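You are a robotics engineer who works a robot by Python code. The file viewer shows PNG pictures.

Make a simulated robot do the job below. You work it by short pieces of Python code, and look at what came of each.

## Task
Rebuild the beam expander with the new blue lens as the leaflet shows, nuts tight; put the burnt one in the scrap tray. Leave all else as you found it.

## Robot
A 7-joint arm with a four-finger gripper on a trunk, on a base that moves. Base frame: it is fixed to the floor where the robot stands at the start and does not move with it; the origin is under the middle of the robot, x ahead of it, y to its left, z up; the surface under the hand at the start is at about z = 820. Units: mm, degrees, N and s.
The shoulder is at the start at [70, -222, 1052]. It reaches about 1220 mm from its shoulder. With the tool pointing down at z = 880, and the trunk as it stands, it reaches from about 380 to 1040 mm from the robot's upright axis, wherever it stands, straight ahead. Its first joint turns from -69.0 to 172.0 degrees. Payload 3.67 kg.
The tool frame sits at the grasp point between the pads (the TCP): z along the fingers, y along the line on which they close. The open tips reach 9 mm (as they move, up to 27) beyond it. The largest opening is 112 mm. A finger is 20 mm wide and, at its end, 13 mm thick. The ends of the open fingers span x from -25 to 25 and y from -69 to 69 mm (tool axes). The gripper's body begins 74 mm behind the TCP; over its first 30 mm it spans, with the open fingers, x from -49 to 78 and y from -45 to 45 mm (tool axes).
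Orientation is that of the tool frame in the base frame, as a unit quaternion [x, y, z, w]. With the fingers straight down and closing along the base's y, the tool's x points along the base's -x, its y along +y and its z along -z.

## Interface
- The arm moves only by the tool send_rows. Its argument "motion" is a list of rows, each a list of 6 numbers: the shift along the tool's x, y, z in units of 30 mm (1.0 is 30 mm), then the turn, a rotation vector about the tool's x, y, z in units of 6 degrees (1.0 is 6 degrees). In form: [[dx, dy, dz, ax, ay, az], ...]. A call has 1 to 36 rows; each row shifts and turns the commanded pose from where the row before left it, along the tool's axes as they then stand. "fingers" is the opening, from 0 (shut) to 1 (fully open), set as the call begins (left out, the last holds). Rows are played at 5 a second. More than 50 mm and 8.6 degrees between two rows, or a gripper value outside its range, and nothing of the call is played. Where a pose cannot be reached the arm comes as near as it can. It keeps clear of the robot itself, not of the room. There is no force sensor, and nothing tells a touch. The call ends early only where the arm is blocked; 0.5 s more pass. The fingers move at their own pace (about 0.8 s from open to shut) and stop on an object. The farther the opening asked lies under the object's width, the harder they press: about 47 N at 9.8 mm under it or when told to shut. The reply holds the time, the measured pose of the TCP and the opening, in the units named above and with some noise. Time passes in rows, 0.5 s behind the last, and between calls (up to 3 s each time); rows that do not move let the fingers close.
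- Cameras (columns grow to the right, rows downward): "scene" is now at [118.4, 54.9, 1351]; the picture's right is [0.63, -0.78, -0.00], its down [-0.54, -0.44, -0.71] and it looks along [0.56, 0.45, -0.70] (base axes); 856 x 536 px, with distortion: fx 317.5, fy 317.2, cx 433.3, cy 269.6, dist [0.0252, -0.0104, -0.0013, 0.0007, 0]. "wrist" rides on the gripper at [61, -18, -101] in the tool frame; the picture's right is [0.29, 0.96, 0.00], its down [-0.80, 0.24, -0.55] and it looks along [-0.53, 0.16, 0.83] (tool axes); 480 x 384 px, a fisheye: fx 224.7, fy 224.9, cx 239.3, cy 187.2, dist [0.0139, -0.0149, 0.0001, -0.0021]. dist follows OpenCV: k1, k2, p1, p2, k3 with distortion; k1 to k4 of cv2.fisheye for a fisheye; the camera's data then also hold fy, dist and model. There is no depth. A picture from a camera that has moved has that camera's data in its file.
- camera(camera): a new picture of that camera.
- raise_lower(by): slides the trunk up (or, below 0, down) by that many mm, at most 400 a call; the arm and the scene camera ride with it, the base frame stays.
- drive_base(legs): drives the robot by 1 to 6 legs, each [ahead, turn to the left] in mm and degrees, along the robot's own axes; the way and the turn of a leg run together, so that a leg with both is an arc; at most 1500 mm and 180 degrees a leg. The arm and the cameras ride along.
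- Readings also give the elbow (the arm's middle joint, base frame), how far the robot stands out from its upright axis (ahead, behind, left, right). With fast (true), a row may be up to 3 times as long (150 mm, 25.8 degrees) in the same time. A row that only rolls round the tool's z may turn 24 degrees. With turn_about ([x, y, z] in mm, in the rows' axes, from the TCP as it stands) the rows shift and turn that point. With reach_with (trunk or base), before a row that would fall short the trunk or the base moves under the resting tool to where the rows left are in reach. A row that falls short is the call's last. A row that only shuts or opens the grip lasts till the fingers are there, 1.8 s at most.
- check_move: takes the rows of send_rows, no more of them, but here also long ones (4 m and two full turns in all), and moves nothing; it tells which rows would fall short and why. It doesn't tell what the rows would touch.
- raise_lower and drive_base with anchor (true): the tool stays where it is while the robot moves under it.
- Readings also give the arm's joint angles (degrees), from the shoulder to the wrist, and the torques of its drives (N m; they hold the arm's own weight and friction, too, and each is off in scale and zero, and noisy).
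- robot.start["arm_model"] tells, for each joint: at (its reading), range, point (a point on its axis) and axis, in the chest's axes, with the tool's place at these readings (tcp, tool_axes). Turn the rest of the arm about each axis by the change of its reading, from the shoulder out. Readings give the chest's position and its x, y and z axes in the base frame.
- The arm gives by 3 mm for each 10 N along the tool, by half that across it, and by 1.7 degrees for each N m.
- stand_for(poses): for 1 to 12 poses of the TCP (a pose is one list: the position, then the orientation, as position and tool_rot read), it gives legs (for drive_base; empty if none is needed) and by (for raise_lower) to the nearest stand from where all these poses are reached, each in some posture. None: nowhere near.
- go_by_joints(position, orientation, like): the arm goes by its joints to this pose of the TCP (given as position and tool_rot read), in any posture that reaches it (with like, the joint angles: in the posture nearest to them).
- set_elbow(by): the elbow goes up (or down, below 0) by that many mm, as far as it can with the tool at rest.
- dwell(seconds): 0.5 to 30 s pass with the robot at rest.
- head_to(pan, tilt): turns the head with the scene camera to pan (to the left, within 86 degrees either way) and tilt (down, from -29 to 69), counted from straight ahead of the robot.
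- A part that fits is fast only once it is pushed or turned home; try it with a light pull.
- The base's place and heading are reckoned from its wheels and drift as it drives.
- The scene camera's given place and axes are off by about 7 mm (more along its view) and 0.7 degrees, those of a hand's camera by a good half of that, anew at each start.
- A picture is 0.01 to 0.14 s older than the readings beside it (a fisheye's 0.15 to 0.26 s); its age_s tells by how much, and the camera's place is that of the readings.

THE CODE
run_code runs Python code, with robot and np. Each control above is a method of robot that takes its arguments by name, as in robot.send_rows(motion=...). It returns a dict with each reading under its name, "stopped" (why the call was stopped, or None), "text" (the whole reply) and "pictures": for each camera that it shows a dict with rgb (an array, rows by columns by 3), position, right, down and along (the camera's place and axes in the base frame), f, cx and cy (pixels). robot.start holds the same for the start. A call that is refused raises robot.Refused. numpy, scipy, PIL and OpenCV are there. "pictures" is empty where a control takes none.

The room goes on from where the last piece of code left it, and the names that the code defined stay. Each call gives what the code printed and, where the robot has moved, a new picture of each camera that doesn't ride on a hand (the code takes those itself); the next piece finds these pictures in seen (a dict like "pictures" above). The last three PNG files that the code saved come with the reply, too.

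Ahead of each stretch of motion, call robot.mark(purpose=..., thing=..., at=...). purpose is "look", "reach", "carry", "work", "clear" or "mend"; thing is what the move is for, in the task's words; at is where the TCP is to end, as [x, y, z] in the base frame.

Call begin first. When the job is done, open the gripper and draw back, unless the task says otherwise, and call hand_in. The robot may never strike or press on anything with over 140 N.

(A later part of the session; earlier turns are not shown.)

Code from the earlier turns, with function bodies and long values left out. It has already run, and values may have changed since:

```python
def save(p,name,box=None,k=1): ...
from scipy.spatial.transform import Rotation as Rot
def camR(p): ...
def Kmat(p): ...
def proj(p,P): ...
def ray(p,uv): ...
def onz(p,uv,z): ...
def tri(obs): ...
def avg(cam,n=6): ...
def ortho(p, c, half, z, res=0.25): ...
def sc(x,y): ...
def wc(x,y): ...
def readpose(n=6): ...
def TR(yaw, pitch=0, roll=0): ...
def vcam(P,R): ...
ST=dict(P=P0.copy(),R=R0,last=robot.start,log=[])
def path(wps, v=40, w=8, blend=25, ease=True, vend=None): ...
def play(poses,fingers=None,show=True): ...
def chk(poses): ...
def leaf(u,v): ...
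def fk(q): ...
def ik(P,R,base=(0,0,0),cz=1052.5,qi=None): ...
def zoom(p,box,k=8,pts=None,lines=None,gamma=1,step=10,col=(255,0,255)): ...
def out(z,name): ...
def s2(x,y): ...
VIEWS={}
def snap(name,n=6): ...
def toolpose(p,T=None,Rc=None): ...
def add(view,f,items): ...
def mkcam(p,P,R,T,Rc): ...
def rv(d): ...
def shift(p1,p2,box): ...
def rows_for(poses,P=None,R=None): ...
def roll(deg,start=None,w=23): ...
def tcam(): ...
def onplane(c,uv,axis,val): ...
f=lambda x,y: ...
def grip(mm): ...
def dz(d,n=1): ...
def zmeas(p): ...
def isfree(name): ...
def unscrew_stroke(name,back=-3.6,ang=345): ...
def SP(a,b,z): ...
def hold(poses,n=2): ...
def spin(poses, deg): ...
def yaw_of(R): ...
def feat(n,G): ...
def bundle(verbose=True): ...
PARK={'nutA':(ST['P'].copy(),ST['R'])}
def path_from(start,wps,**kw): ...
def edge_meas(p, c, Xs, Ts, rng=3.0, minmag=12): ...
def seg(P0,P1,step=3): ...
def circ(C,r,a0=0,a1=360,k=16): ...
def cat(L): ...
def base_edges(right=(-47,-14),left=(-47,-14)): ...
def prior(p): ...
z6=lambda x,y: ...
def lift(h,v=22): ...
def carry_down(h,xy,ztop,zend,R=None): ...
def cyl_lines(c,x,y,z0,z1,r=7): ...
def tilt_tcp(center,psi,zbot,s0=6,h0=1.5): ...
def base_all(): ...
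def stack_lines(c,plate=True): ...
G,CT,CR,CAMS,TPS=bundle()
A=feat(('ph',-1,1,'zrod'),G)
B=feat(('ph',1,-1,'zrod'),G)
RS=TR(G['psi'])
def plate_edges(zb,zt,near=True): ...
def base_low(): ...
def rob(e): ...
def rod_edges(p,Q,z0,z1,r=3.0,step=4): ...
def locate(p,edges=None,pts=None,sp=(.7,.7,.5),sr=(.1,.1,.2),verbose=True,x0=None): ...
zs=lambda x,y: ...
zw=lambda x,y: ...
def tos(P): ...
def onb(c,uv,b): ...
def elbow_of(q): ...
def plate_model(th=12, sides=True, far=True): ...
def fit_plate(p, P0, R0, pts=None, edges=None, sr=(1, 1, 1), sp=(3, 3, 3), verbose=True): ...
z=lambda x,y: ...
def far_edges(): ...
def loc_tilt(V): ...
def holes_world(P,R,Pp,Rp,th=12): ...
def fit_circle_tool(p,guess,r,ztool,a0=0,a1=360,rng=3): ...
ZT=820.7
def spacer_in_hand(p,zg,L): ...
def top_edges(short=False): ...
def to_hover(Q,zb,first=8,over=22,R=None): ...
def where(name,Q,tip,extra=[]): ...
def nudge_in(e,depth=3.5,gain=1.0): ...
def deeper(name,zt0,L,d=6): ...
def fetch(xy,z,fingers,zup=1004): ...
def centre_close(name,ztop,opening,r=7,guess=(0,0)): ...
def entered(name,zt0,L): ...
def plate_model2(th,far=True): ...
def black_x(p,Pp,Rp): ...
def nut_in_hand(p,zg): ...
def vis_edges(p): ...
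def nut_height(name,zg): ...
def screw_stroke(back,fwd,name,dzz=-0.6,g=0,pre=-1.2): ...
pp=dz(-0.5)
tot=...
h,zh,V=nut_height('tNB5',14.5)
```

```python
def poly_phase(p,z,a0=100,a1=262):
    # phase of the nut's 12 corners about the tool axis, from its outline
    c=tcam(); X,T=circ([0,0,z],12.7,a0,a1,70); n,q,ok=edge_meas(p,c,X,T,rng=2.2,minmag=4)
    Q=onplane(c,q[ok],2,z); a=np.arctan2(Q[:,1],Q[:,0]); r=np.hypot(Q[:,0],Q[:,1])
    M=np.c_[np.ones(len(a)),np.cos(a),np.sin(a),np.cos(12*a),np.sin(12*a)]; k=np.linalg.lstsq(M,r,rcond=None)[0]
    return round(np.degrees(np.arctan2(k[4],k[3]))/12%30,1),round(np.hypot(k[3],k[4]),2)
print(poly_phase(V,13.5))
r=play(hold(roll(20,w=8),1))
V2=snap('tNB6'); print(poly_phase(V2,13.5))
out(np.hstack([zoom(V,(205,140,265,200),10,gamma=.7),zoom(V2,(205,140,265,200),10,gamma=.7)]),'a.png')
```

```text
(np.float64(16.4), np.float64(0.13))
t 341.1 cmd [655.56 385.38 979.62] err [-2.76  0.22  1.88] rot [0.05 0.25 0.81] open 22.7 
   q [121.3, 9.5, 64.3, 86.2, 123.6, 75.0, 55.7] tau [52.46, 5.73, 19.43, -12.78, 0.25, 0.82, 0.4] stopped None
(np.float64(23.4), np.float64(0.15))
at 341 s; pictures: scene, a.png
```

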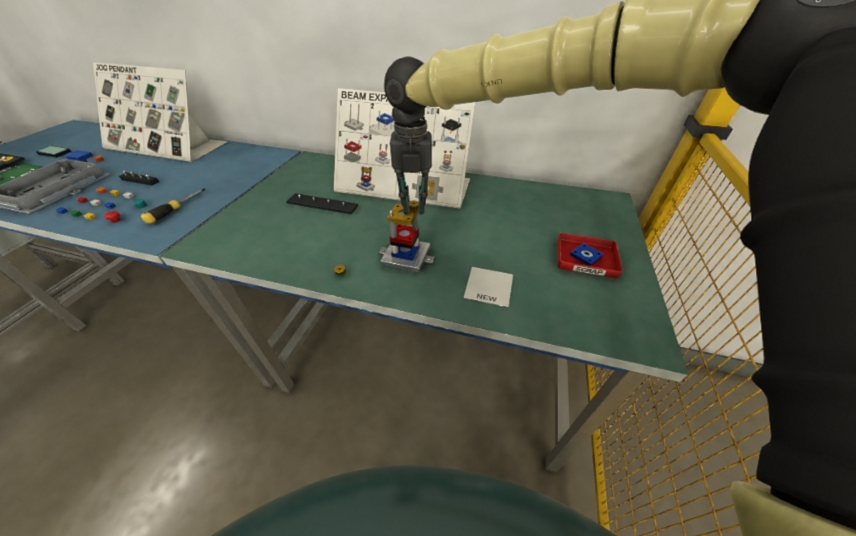

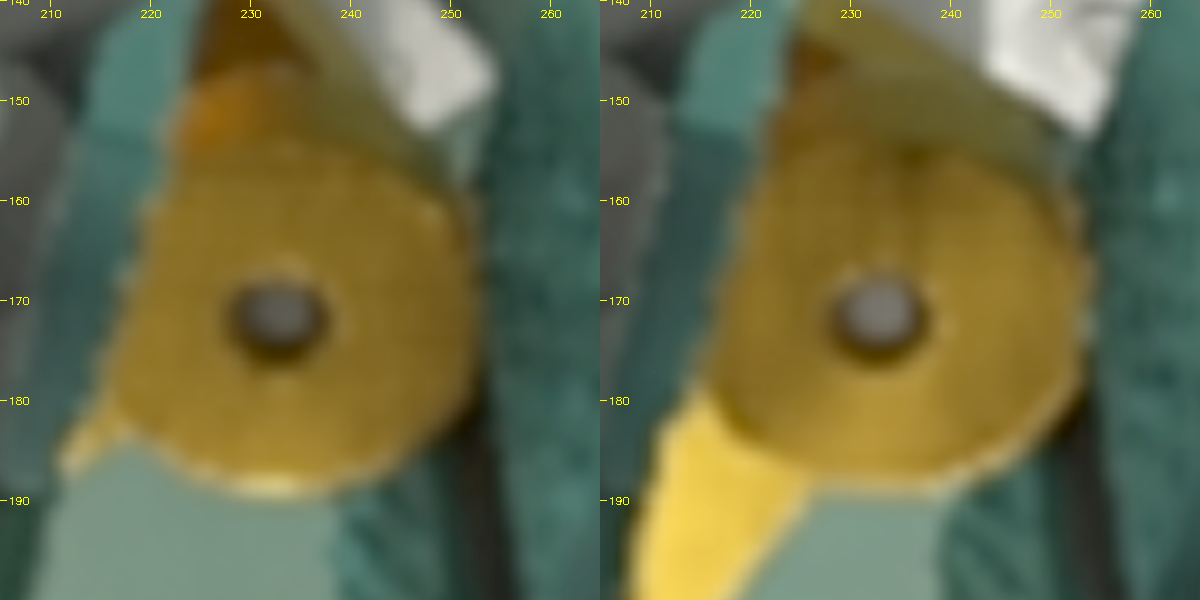

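```python
robot.mark(purpose='clear',thing='far nut',at=[653,386,1015])
grip(38)
y0=yaw_of(ST['R']); print(y0)
P=ST['P']; Q=np.r_[PARK['nutA'][0][:2]+[0.2,0],847.8]
pp=[(P+[0,0,8],ST['R']),(P+[0,0,24],ST['R'])]
p2=path_from(pp[-1],[(P+[0,0,44],None),(np.r_[Q[:2],1005],None),(Q+[0,0,9],None)],v=40,blend=60)
k=7.5*len(p2); p2=spin(p2,-k); Rq=p2[-1][1]; pp+=p2+[(Q+[0,0,2.5],Rq),(Q,Rq)]
print(k,yaw_of(Rq),chk(pp)); print(np.array([tos(p) for p,_ in pp])[::2])
robot.mark(purpose='reach',thing='nut',at=[501,509,851])
play(hold(pp,1),fingers=40)
V=snap('aNA'); zt=prior(V)[0][2]+0.7-(ZT+14.4)
C,n=fit_circle_tool(V,(0,0),12.8,zt,70,290,rng=5); Cb,n2=fit_circle_tool(V,C,3.2,zt); print(C,Cb,n,n2)
out(zoom(V,(195,120,285,220),6,None,[proj(tcam(),circ(C,12.8,0,359.9,40)[0])],gamma=.7),'a.png')
```

```text
t 342.5 grip err [-1.46  1.02  3.68] open 38.0 tau [51.21, 4.42, 18.74, -10.7, 0.09, 0.41, -0.11] None
-151.37250963163066
90.0 -61.37250963163066 every row is in reach
[[  22.14  -21.44  987.62]
 [  21.3   -20.4  1019.49]
 [ -19.5    30.25 1017.28]
 [ -62.81   84.01 1010.69]
 [ -93.55  122.17  985.88]
 [-100.18  130.4   926.15]
 [-100.18  130.4   867.2 ]
 [-100.18  130.4   850.3 ]]
t 346.0 cmd [503.   506.81 847.8 ] err [-1.7  -0.11  2.6 ] rot [-0.    0.    0.03] open 39.9 
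   q [106.9, -3.4, 73.1, 86.5, 108.8, 74.0, -13.8] tau [50.07, 6.02, 20.7, -6.03, 0.06, 0.38, -0.12] stopped None
[ 1.86  1.09 15.85] [ 1.62  1.15 15.85] 24 24
at 346 s; pictures: scene, a.png
```

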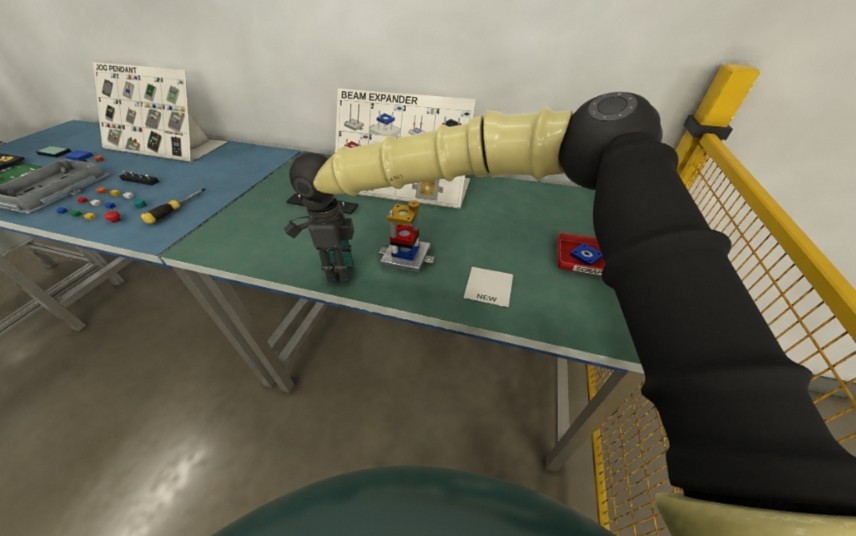

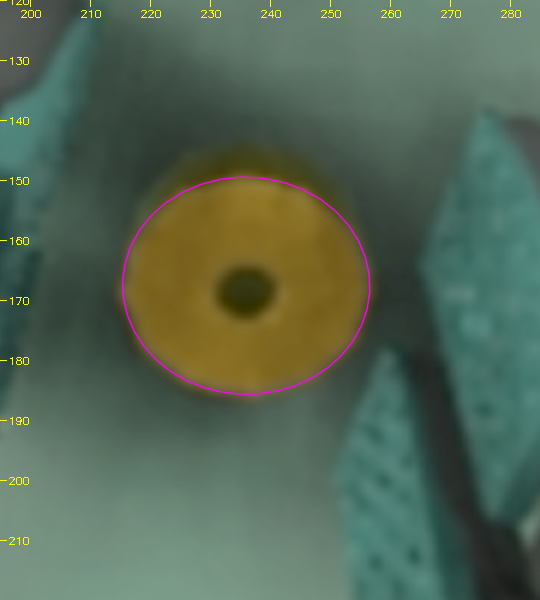

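```python
d=ST['R'].apply([1.2,1.1,0])
r=play([(ST['P']+d,ST['R'])]*3,fingers=0); assert 20<r['opening']<26
V=snap('gNA'); yn,zn=nut_in_hand(V,17); print(yn,zn)
OFF=np.array([-1.8,1.4,2.4])
robot.mark(purpose='carry',thing='nut',at=[605,417,989])
pp=to_hover(A,zn+14.4,R=ST['R']); Rn_=ST['R']; k=G['psi']-yaw_of(Rn_); m=10
pp=[(P,RS if i>m else Rn_*Rot.from_euler('z',-k*i/m,degrees=True)) for i,(P,_) in enumerate(pp)]
print(k,chk(pp)); play(pp)
V=snap('hiNA'); print(nut_in_hand(V,zn))
P,R=locate(V,top_edges()); e=P+R.apply([0,0,zn+14.4])-A; print(e)
out(zoom(V,(140,50,300,210),6,np.vstack([V['epts'],proj(V['cam'],[A,B+[0,0,1.9],feat(('yh',-1,-1),G)])]),None,gamma=.8),'a.png')
```

```text
t 346.7 cmd [503.39 508.39 847.8 ] err [-2.39  1.21  2.8 ] rot [-0.04  0.16  0.03] open 22.5 
   q [106.9, -3.7, 73.2, 86.1, 108.9, 74.2, -14.0] tau [49.81, 5.7, 20.64, -6.93, 0.03, 0.29, -0.11] stopped None
-0.41742967602215914 15.477206369155642
74.00000000000009 every row is in reach
t 350.2 cmd [607.28 415.15 997.62] err [-1.48  1.35  2.78] rot [-0.13  0.1   0.  ] open 22.5 
   q [108.1, 9.9, 85.8, 86.8, 107.9, 90.2, -96.2] tau [52.5, 3.69, 21.91, -6.17, 0.11, 0.35, -0.15] stopped None
[-0.13 15.79]
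pose [ 605.73  417.24 1000.64] vs cmd [-1.55  2.09  3.02] [-0.14  0.04  0.09] d [ 0.46  0.81  0.32  0.04 -0.02  0.  ] edges 63 0.15 pts []
[0.23 0.62 4.62]
at 350 s; pictures: scene, a.png
```

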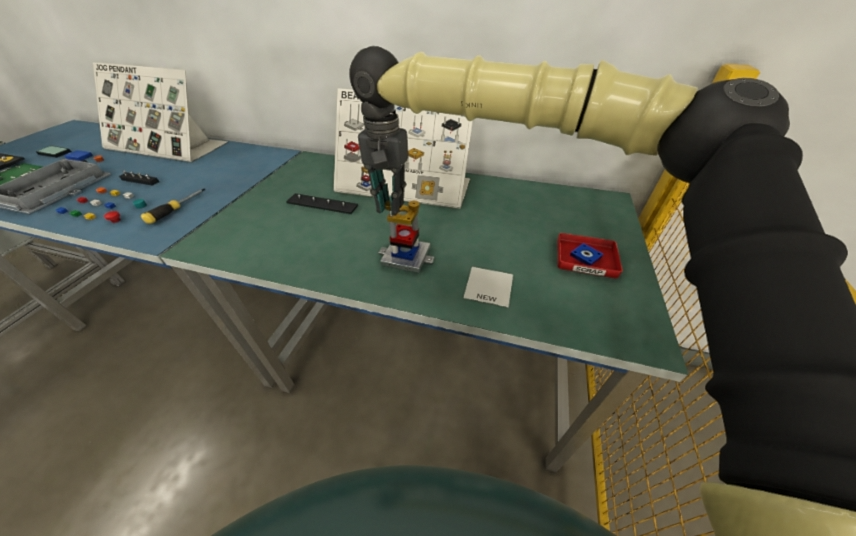

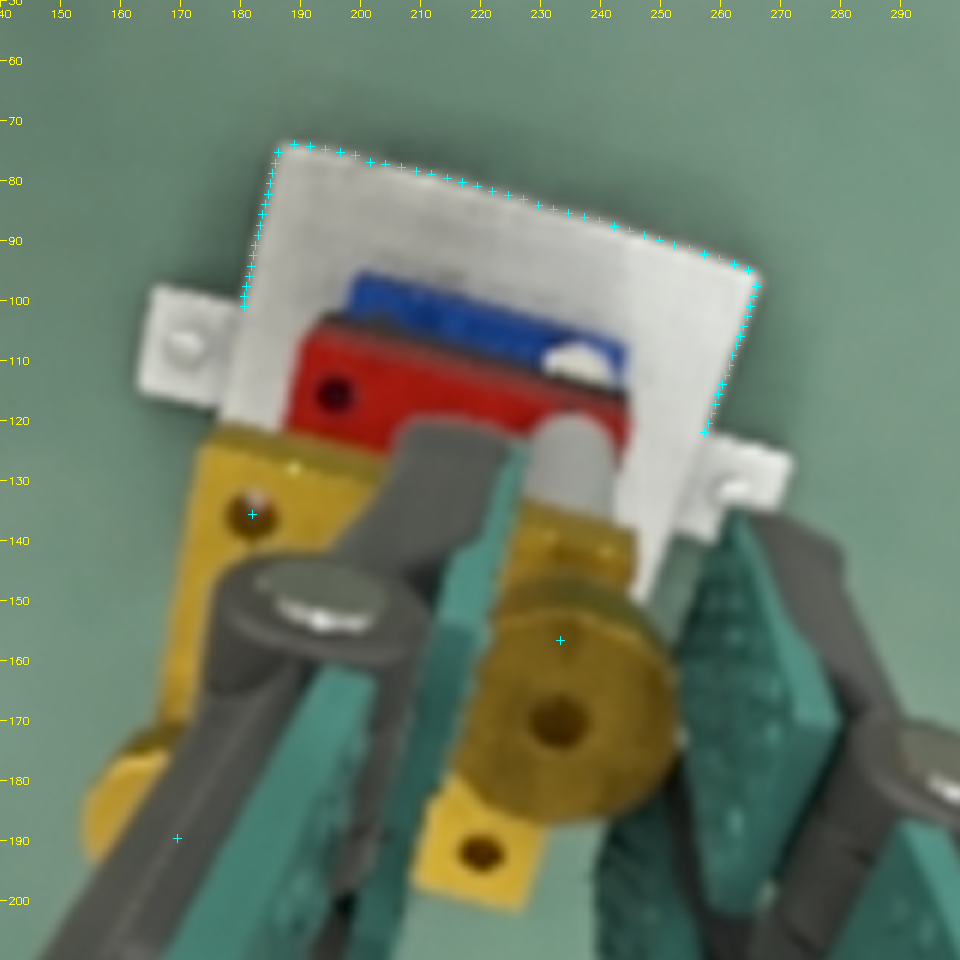

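```python
zn=15.7
nudge_in(np.array([0.1,0.4,4.4]),4.3)
V=snap('iNA'); P,R=locate(V,top_edges()); e=P+R.apply([0,0,zn+14.4])-A; print(e); assert e[2]<-2.8
robot.mark(purpose='work',thing='near nut',at=[605,417,983])
D=(P[2]-zn)-972.8+2.2; P=ST['P'].copy()
play(hold([(P+[0,0,-z],RS) for z in (D*.35,D*.7,D)],1))
h,zh,V=nut_height('tNA0',zn)
play(hold(roll(278),1))
h,zh,V=nut_height('tNA1',zn)
```

```text
t 351.5 cmd [607.18 414.75 988.92] err [-2.78  1.55  3.58] rot [-0.13  0.1   0.  ] open 22.5 
   q [107.7, 10.0, 85.4, 87.2, 107.5, 89.7, -96.1] tau [52.89, 2.93, 21.52, -5.9, -0.01, 0.44, -0.13] stopped None
pose [605.29 416.2  992.68] vs cmd [-1.89  1.45  3.76] [-0.21  0.03  0.03] d [ 1.06 -0.29  0.18 -0.02 -0.06  0.02] edges 63 0.18 pts []
[-0.21 -0.46 -3.57]
t 352.4 cmd [607.18 414.75 982.54] err [-1.48  2.45  4.86] rot [-0.01  0.11  0.12] open 22.0 
   q [107.4, 10.0, 85.3, 87.3, 107.3, 89.3, -96.0] tau [48.46, 4.14, 18.66, -3.6, 0.59, 1.53, -0.08] stopped None
tNA0 tcp [605.37 416.83 988.72] in hand 15.78 nut top 972.94 n 62
t 355.6 cmd [607.18 414.75 982.54] err [-1.18  1.25  4.46] rot [ 0.16  0.01 -0.01] open 22.0 
   q [134.7, -1.6, 48.8, 87.5, 144.2, 62.9, 163.0] tau [43.21, 11.49, 11.11, -11.47, 0.01, 1.81, -0.13] stopped None
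tNA1 tcp [606.1  416.97 987.47] in hand 15.59 nut top 971.88 n 44
at 356 s; pictures: scene
```

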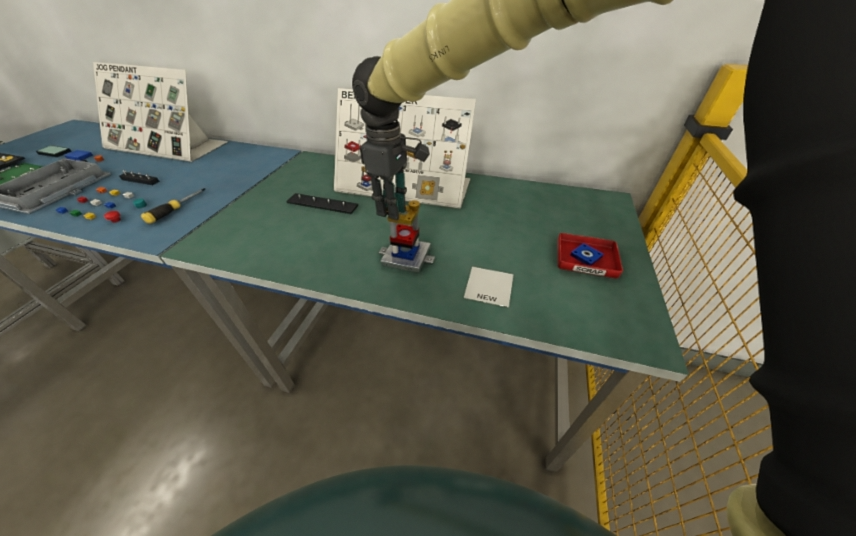

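```python
def screw_stroke(back,fwd,name,pre=(0,0,-1.0),dzz=-0.4):
    grip(34); pp=[(ST['P']+pre,ST['R'])]; play(pp+roll(-back,pp[-1]),show=False); grip(0)
    pp=dz(dzz); play(hold(pp+roll(fwd,pp[-1]),1)); return nut_height(name,15)
h,zh,V=screw_stroke(340,340,'tNA2',pre=(-0.5,0.8,0.3))
assert h<971.5
h,zh,V=screw_stroke(340,340,'tNA3',pre=(0,0,-0.7))
h,zh,V=screw_stroke(340,340,'tNA4',pre=(0,0,-0.7))
out(zoom(V,(170,90,300,240),5),'a.png')
```

```text
t 356.7 grip err [-2.78  0.95  3.56] open 33.9 tau [45.02, 10.95, 13.39, -14.62, 0.1, 0.47, -0.18] None
t 361.5 grip err [-1.68  0.85  3.46] open 22.9 tau [52.8, 0.26, 22.29, -3.69, 0.54, 0.14, -0.16] None
t 365.3 cmd [606.68 415.55 982.44] err [-2.18  1.75  0.76] rot [ 0.17 -0.16 -0.17] open 22.0 
   q [133.8, -1.2, 49.6, 87.6, 142.7, 63.2, 164.2] tau [46.37, 9.42, 15.83, -13.44, 1.06, 0.3, -0.17] stopped None
tNA2 tcp [605.47 416.64 984.41] in hand 14.09 nut top 970.32 n 43
t 365.9 grip err [-2.08  0.65  1.56] open 34.2 tau [45.65, 11.01, 14.28, -14.63, -0.01, 0.43, -0.19] None
t 370.3 grip err [-1.18  0.85  2.46] open 22.0 tau [52.23, 1.72, 21.94, -4.32, 0.25, 0.16, -0.17] None
t 374.3 cmd [606.68 415.55 981.34] err [-1.18  1.25  1.86] rot [ 0.25 -0.07 -0.42] open 22.0 
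   q [133.3, -0.7, 50.4, 87.7, 141.7, 63.5, 165.2] tau [47.12, 8.95, 16.5, -13.23, 1.04, 0.29, -0.12] stopped None
tNA3 tcp [605.66 416.7  984.37] in hand 14.28 nut top 970.09 n 43
t 375.0 grip err [-0.48  1.25  2.66] open 34.4 tau [45.83, 10.87, 14.48, -14.76, 0.03, 0.44, -0.18] None
t 379.4 grip err [-1.38  1.65  1.86] open 22.8 tau [51.68, 0.37, 22.1, -3.15, 0.7, 0.24, -0.17] None
t 383.2 cmd [606.68 415.55 980.24] err [-2.48  1.45  2.26] rot [-0.    0.   -0.01] open 22.1 
   q [132.7, -0.2, 51.2, 87.7, 140.6, 64.1, 165.5] tau [46.68, 10.39, 14.74, -13.21, 0.7, 0.99, -0.27] stopped None
tNA4 tcp [605.69 416.89 982.49] in hand 13.4 nut top 969.09 n 43
at 383 s; pictures: scene, a.png
```

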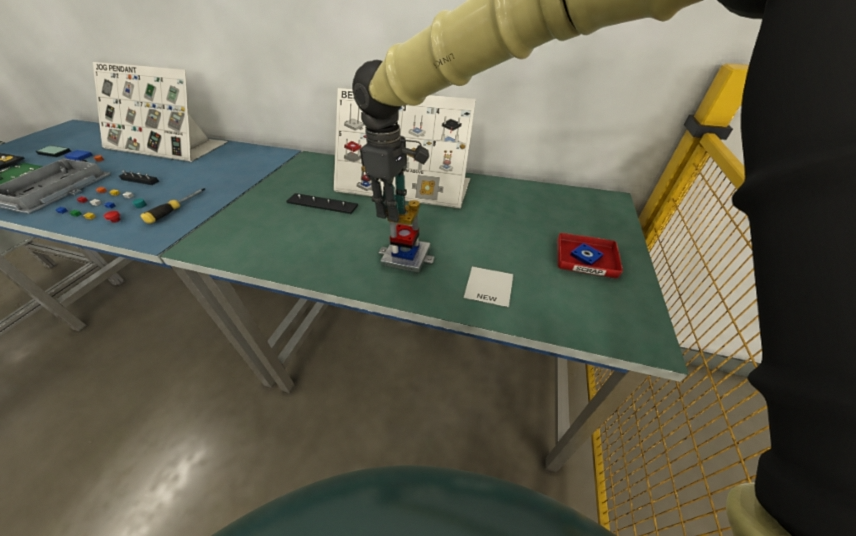

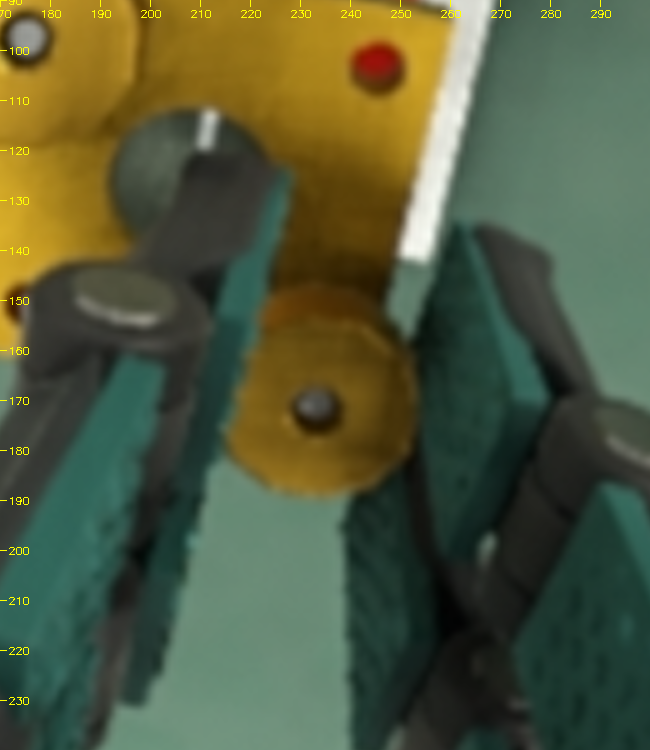

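```python
grip(34); play(roll(-280),show=False); grip(0)
tot=0
for a_ in (130,45,45,35):
    r=play(roll(a_,w=20 if a_>100 else 15)); tot+=a_
    if r['joint torques'][6]+0.15>0.25: break
print(tot)
V=snap('tNA5'); print(poly_phase(V,14))
if tot<=255 and r['joint torques'][6]>0.1:
    r=play(hold(roll(20,w=8),1))
    h,zh,V2=nut_height('tNA6',14); print(poly_phase(V2,14))
    out(np.hstack([zoom(V,(205,140,265,200),10,gamma=.7),zoom(V2,(205,140,265,200),10,gamma=.7)]),'a.png')
out(np.hstack([zoom(VIEWS['v4'],(145,60,275,200),5),zoom(VIEWS['tNA4'],(145,60,275,200),5)]),'b.png')
```

```text
t 383.8 grip err [-2.28  0.05  3.16] open 34.5 tau [46.01, 10.47, 14.75, -14.68, 0.07, 0.47, -0.2] None
t 387.5 grip err [-2.28  0.95  2.76] open 22.5 tau [52.42, 0.59, 22.81, -4.01, 0.73, 0.0, -0.12] None
t 389.5 cmd [606.68 415.55 980.24] err [-2.08  0.85  2.26] rot [ 0.1   0.06 -0.2 ] open 22.4 
   q [115.7, 8.6, 74.0, 87.7, 116.4, 80.1, 29.0] tau [51.7, 4.02, 20.88, -7.46, 0.83, 0.65, -0.24] stopped None
t 390.6 cmd [606.68 415.55 980.24] err [-1.78  0.25  1.06] rot [0.11 0.02 0.18] open 22.4 
   q [120.0, 7.2, 68.6, 87.6, 121.4, 76.1, 71.3] tau [50.74, 4.29, 20.35, -9.19, 0.9, 0.33, -0.07] stopped None
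t 391.8 cmd [606.68 415.55 980.24] err [-1.88  0.35  0.76] rot [ 0.17 -0.27  0.77] open 21.9 
   q [125.1, 4.8, 61.9, 87.7, 128.1, 71.2, 112.3] tau [50.28, 6.45, 19.27, -11.4, 1.08, 0.14, 0.34] stopped None
220
(np.float64(18.6), np.float64(0.08))
t 392.9 cmd [606.68 415.55 980.24] err [-1.78  0.35  0.86] rot [ 0.21 -0.09  0.81] open 22.2 
   q [127.5, 3.5, 58.6, 87.7, 131.7, 68.9, 130.2] tau [50.64, 9.35, 17.1, -12.56, 0.84, 0.93, 0.55] stopped None
tNA6 tcp [605.7  416.5  982.25] in hand 12.3 nut top 969.95 n 70
(np.float64(16.8), np.float64(0.2))
at 393 s; pictures: scene, a.png, b.png
```

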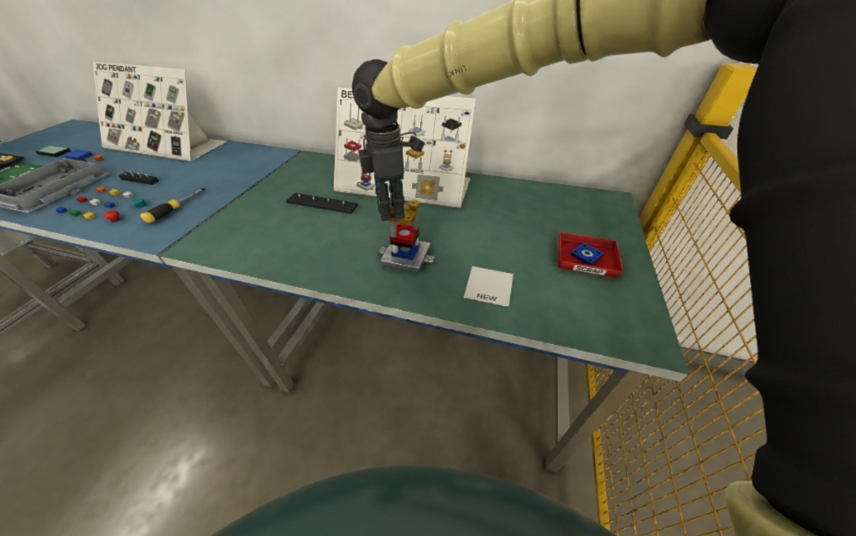

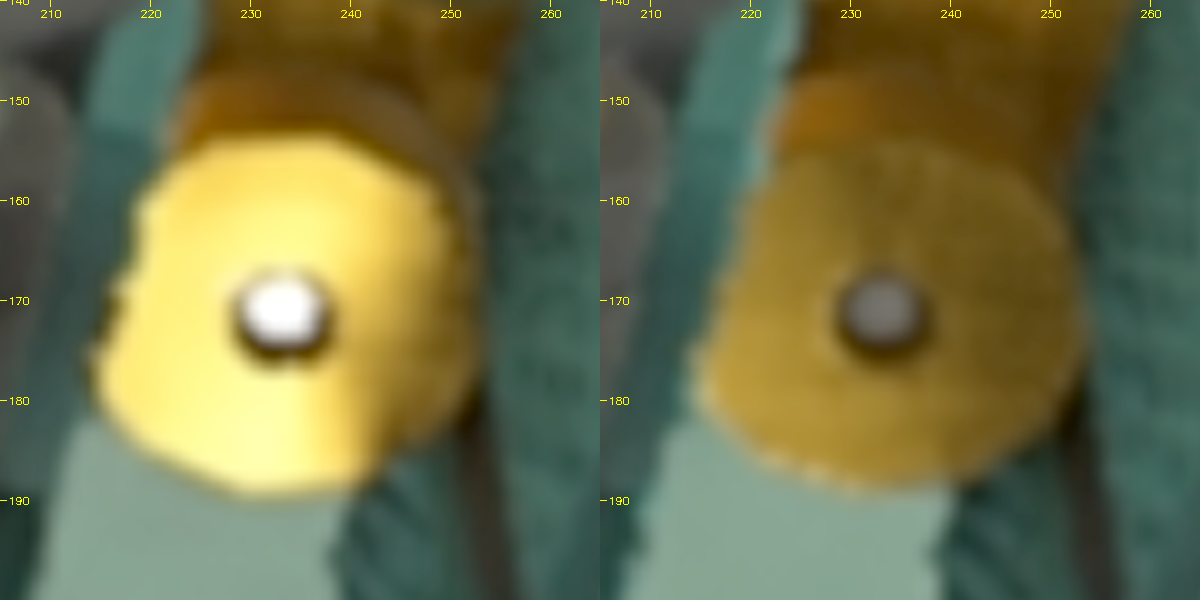

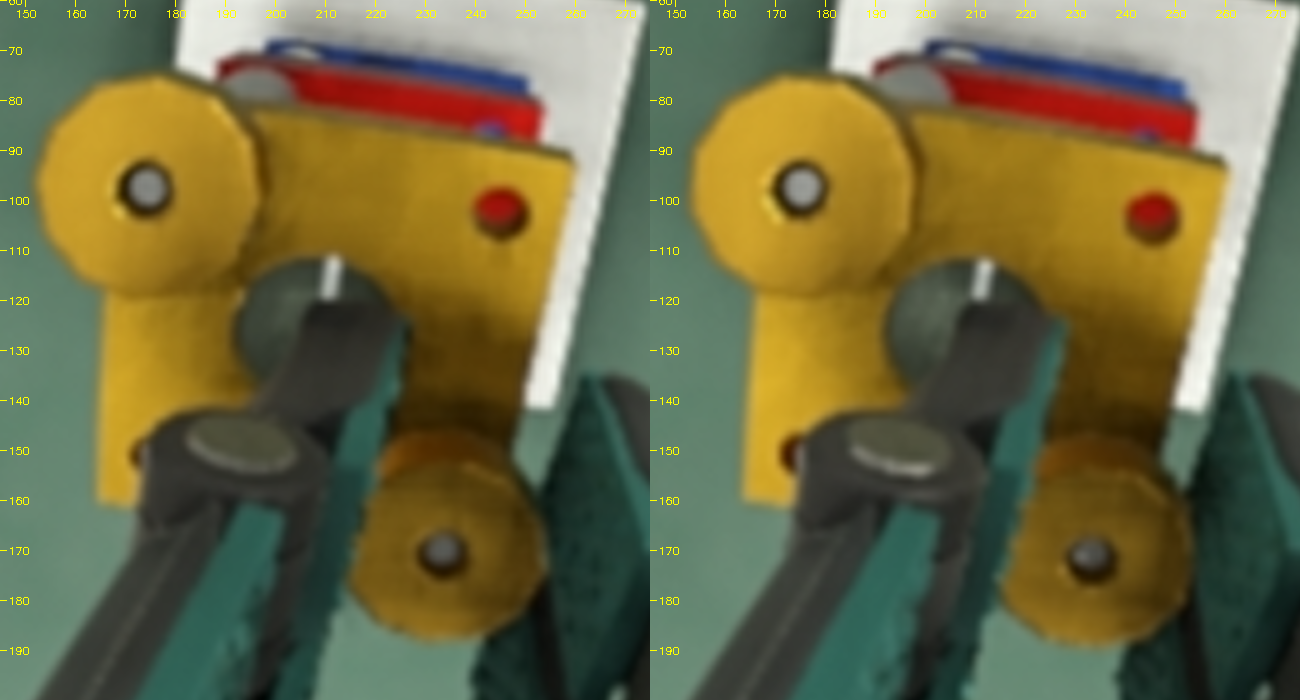

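```python
r=play(hold(roll(15,w=6),1))
V3=snap('tNA7'); print(poly_phase(V2,14),poly_phase(V3,14))
out(np.hstack([zoom(V2,(205,140,265,200),10,gamma=.7),zoom(V3,(205,140,265,200),10,gamma=.7)]),'a.png')
```

```text
t 393.9 cmd [606.68 415.55 980.24] err [-1.88  0.35  0.86] rot [ 0.1  -0.06  1.29] open 23.3 
   q [129.3, 2.3, 56.1, 87.7, 134.6, 67.2, 143.0] tau [49.84, 9.05, 17.5, -12.53, 1.22, 0.29, 0.67] stopped None
(np.float64(16.8), np.float64(0.2)) (np.float64(14.6), np.float64(0.18))
at 394 s; pictures: scene, a.png
```

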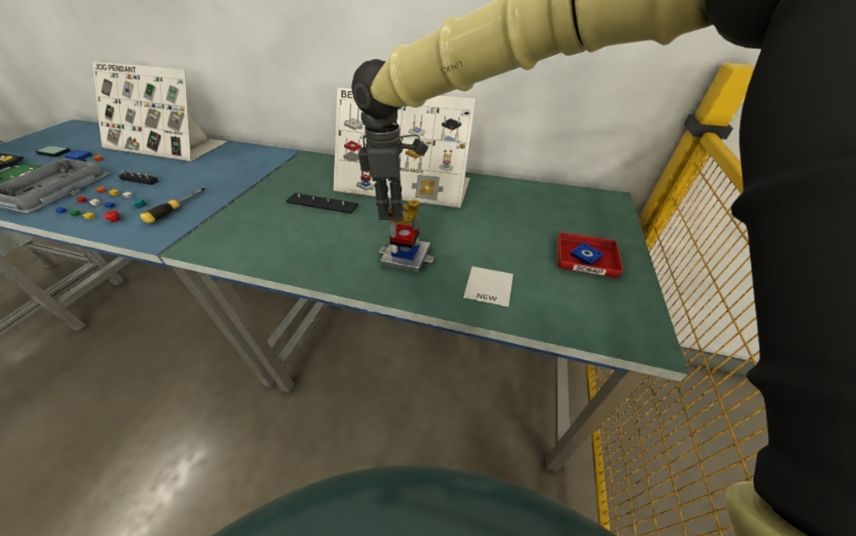

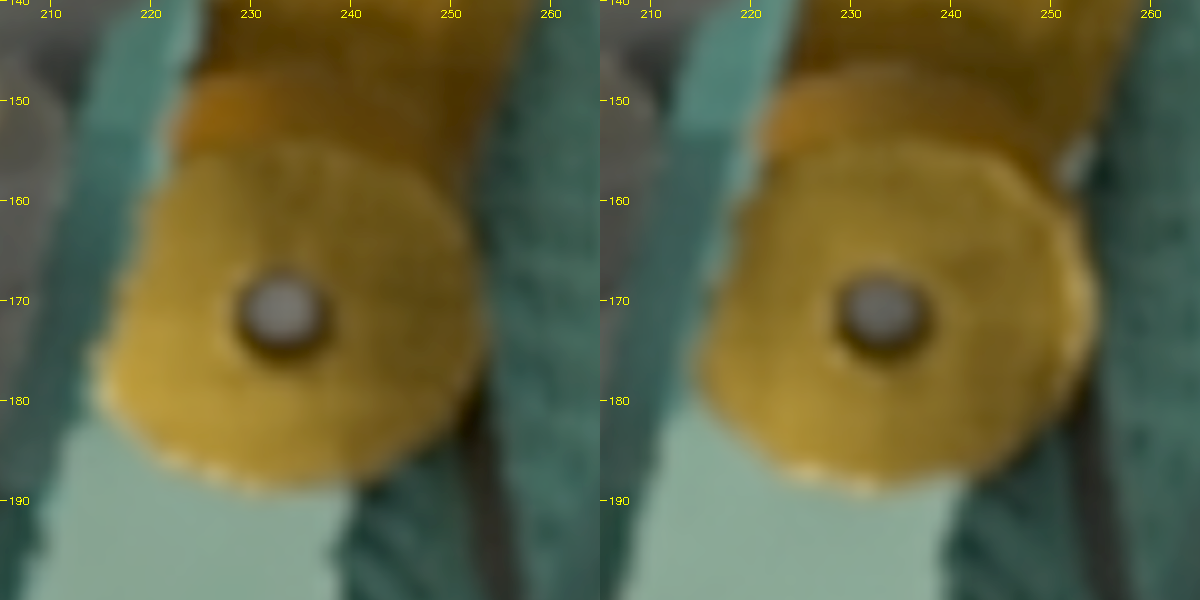

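```python
robot.mark(purpose='clear',thing='near nut',at=[605,417,1005])
grip(36)
robot.mark(purpose='reach',thing='far nut',at=[653,386,982])
P=ST['P']; Q=np.array([655.2,385.4,979.8])
pp=path([(P+[0,0,30],None),(Q+[0,0,30],None),(Q+[0,0,5],None)],v=18,blend=12)
pp=spin(pp,-7.5*len(pp)); pp+=[(Q,pp[-1][1])]
print(np.array([tos(p) for p,_ in pp])); play(pp)
robot.mark(purpose='work',thing='far nut',at=[653,386,982])
grip(0)
Va=snap('rB0'); print(poly_phase(Va,14))
for i in range(3):
    r=play(hold(roll(12,w=6),1)); Vb=snap('rB%d'%(i+1)); print(poly_phase(Vb,14))
    if r['joint torques'][6]+0.15>0.75: break
out(np.hstack([zoom(Va,(205,140,265,200),10,gamma=.7),zoom(Vb,(205,140,265,200),10,gamma=.7)]),'a.png')
```

```text
t 394.8 grip err [-2.18  0.05  4.76] open 35.6 tau [47.18, 9.48, 15.85, -12.86, 0.01, 0.35, -0.16] None
[[ -18.97   18.68  987.72]
 [ -18.68   18.4  1002.26]
 [ -13.39   13.2  1009.74]
 [  -3.04    3.04 1010.07]
 [   7.63   -7.44 1009.95]
 [  17.55  -17.17 1008.8 ]
 [  21.73  -21.29  999.67]
 [  21.79  -21.34  989.29]
 [  21.79  -21.34  984.8 ]
 [  21.79  -21.34  979.8 ]]
t 397.3 cmd [655.2 385.4 979.8] err [-2.   2.8  2.9] rot [0.1  0.24 0.21] open 35.6 
   q [120.6, 9.8, 65.6, 86.0, 122.5, 76.0, 78.3] tau [51.67, 5.33, 18.71, -10.58, -0.1, 0.34, -0.05] stopped None
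t 397.8 grip err [-2.1  0.4  1.6] open 21.9 tau [51.86, 3.54, 19.9, -11.28, 0.16, -0.39, -0.2] None
(np.float64(9.4), np.float64(0.2))
t 399.5 cmd [655.2 385.4 979.8] err [-2.1  0.4  1.5] rot [0.   0.11 0.52] open 21.8 
   q [121.9, 9.3, 63.8, 86.2, 124.1, 74.7, 89.2] tau [54.83, 4.45, 20.51, -13.27, -0.05, -0.01, 0.13] stopped None
(np.float64(20.7), np.float64(0.13))
t 400.4 cmd [655.2 385.4 979.8] err [-2.1  0.5  1.6] rot [-0.1   0.13  1.36] open 22.6 
   q [123.0, 8.6, 62.0, 86.0, 125.9, 73.7, 99.5] tau [54.47, 4.85, 20.98, -13.61, 0.5, -0.55, 0.57] stopped None
(np.float64(16.2), np.float64(0.19))
t 401.7 cmd [655.2 385.4 979.8] err [-2.1  0.5  1.7] rot [-0.19  0.17  0.74] open 23.5 
   q [123.9, 8.1, 60.7, 86.1, 127.2, 72.8, 111.3] tau [53.62, 5.51, 21.16, -14.44, 0.74, 0.12, 0.26] stopped None
(np.float64(14.3), np.float64(0.13))
at 402 s; pictures: scene, a.png
```

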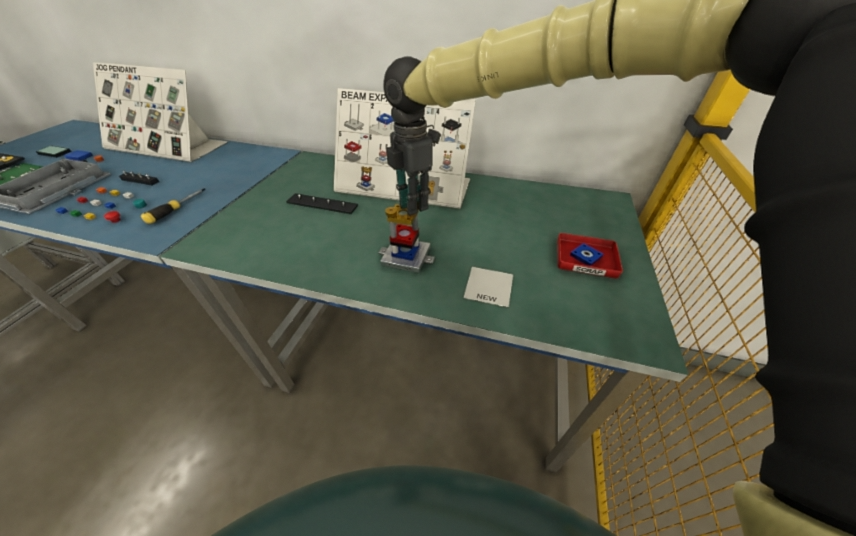

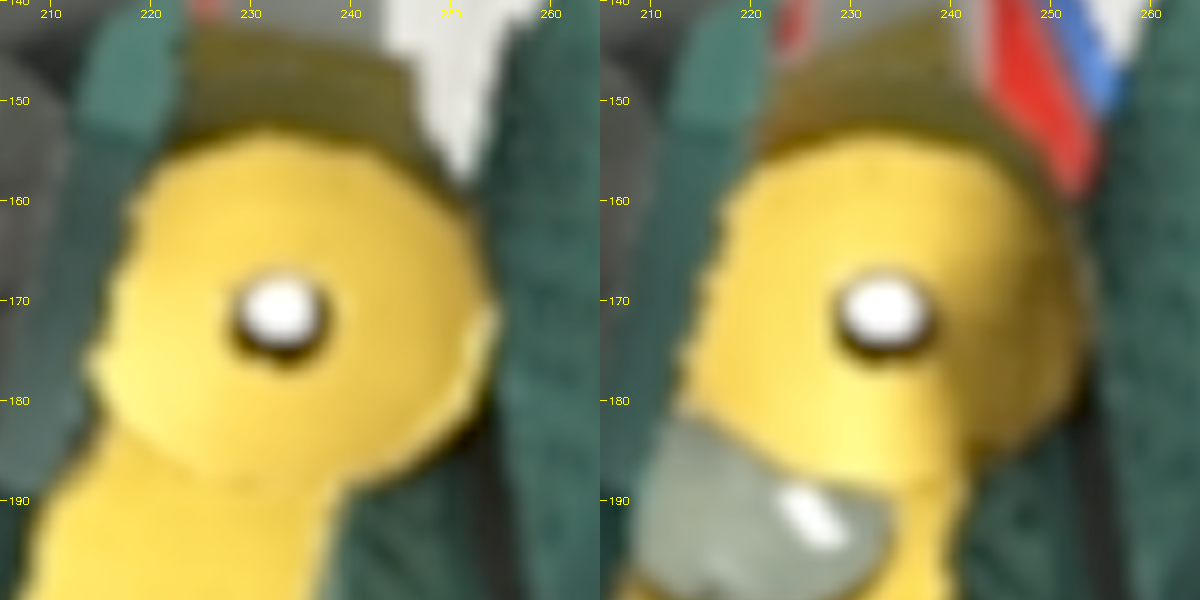

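```python
end=np.array([540,370,1090.])
robot.mark(purpose='clear',thing='far nut',at=end.tolist())
grip(36)
Rend=Rot.from_euler('z',25,degrees=True)*ST['R']
ps=path([(ST['P']+[0,0,65],None),(end,Rend)],v=35,blend=15)
print(robot.check_move(motion=rows_for(ps))['text'])
play(ps[:2],fingers=36)
play(ps[2:],fingers=112)
p=avg('scene',8); w=snap('final')
out(np.hstack([zoom(VIEWS['S1'],(370,190,445,280),8),zoom(p,(370,190,445,280),8)]),'f1.png')
out(zoom(w,(0,0,480,384),2.5,step=50),'f2.png')
out(zoom(p,(0,0,856,536),1.6,step=50),'f3.png')
```

```text
t 403.2 grip err [-1.5  1.9  3.4] open 36.1 tau [49.72, 5.09, 17.8, -12.23, -0.03, 0.47, -0.11] None
every row is in reach
t 404.1 cmd [ 655.2   385.4  1023.58] err [-2.6   0.5   4.12] rot [-0.    0.   -0.09] open 36.1 
   q [126.2, 8.2, 62.0, 84.5, 129.0, 75.7, 111.2] tau [49.47, 5.48, 17.36, -12.28, -0.1, 0.46, -0.16] stopped None
t 405.7 cmd [ 540.  370. 1090.] err [-2.9  0.9  2.9] rot [ 0.11 -0.12  0.09] open 111.7 
   q [131.2, 10.7, 70.6, 95.1, 130.0, 78.9, 97.3] tau [43.05, 6.1, 17.57, -13.05, 0.05, 0.45, -0.22] stopped None
at 406 s; pictures: scene, f1.png, f2.png, f3.png
```

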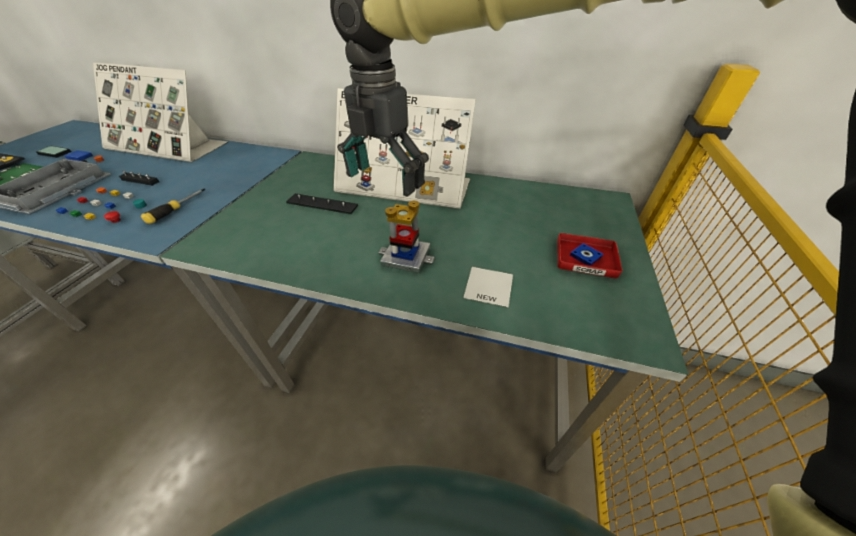

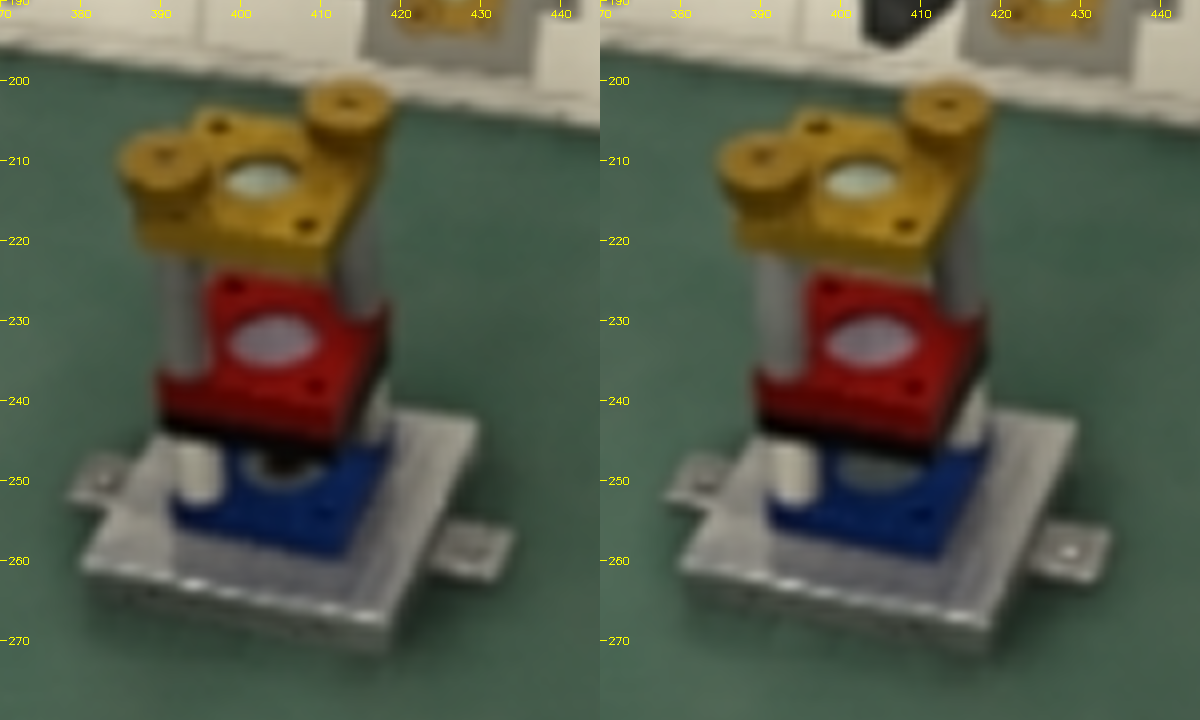

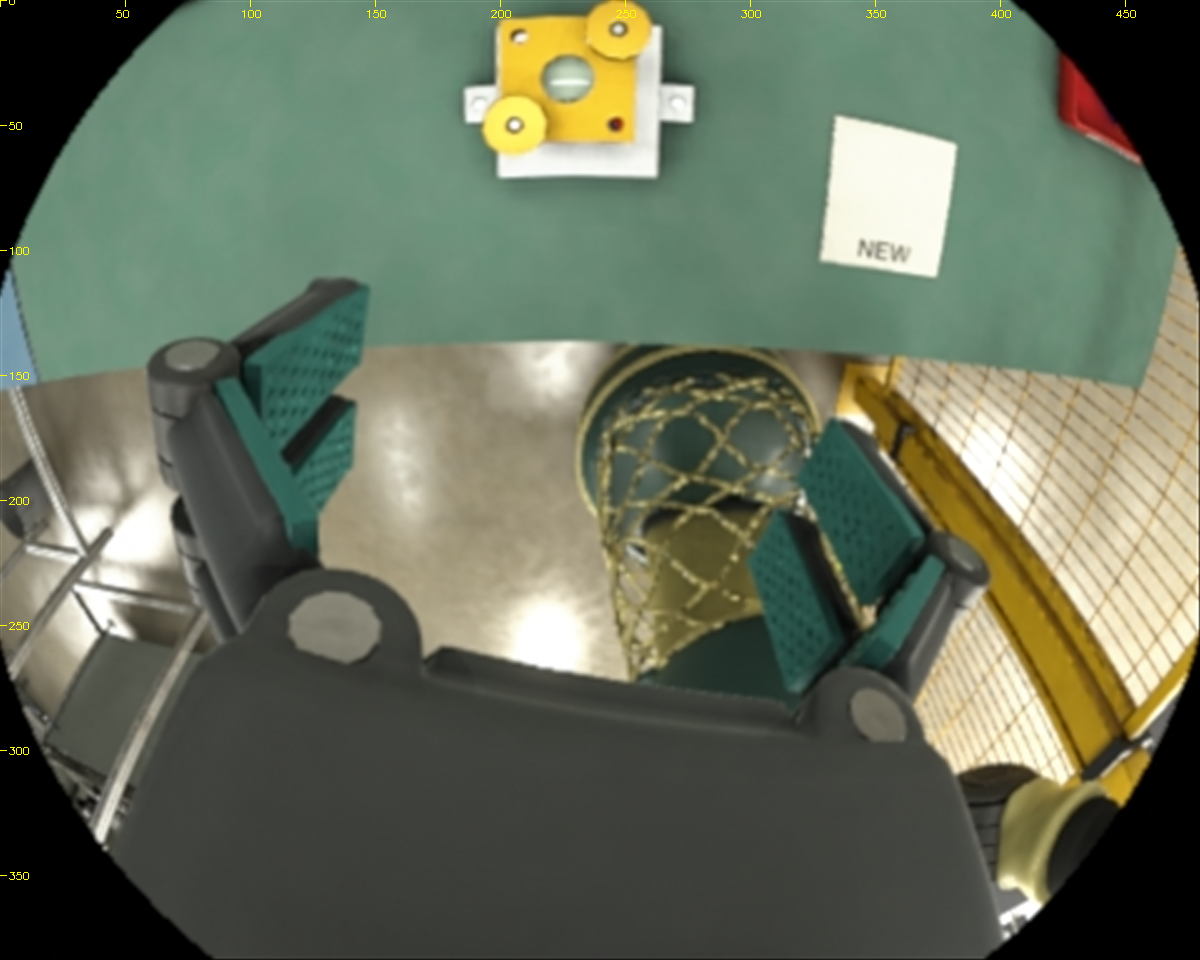

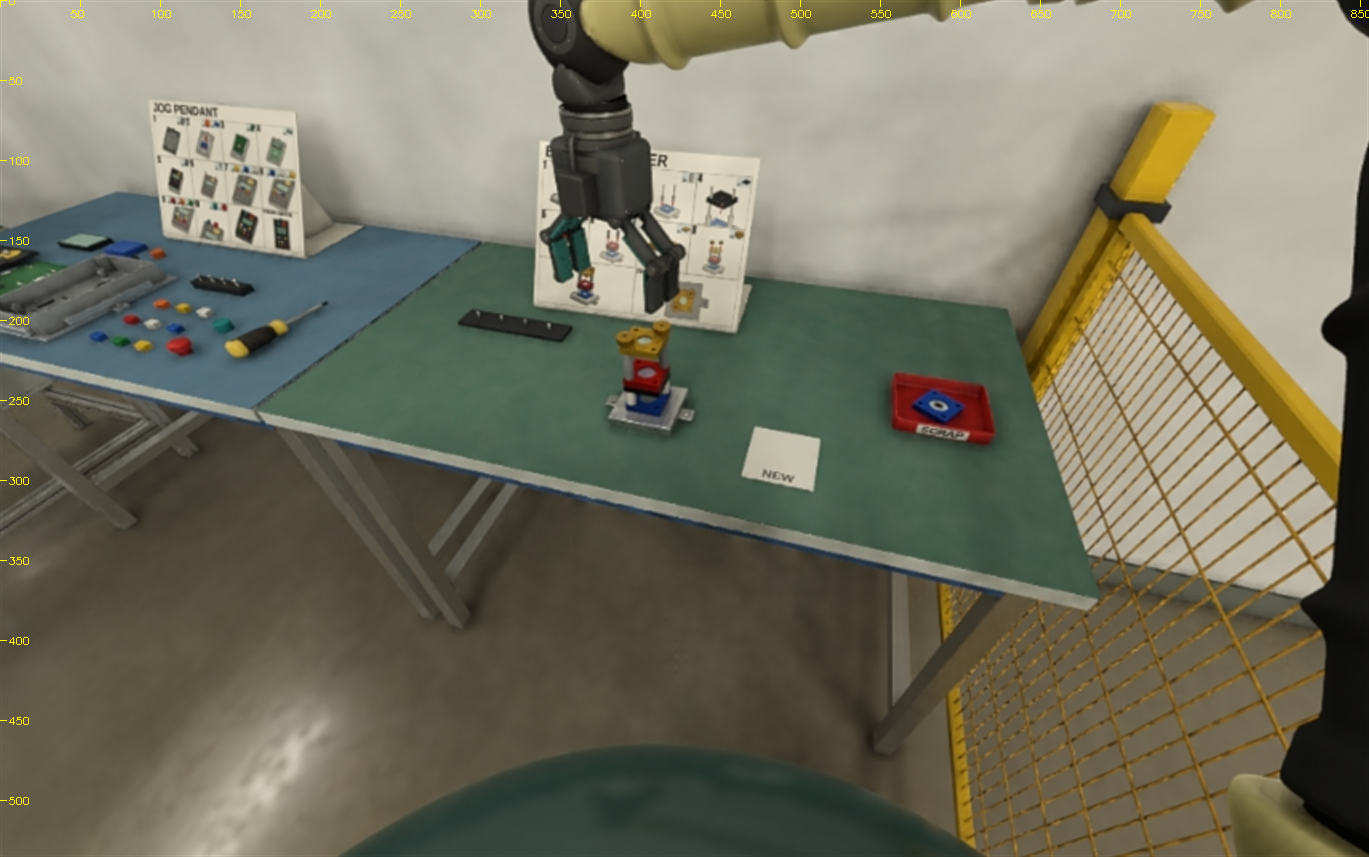

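Request:
hand_in()

```text
Handed in.
```

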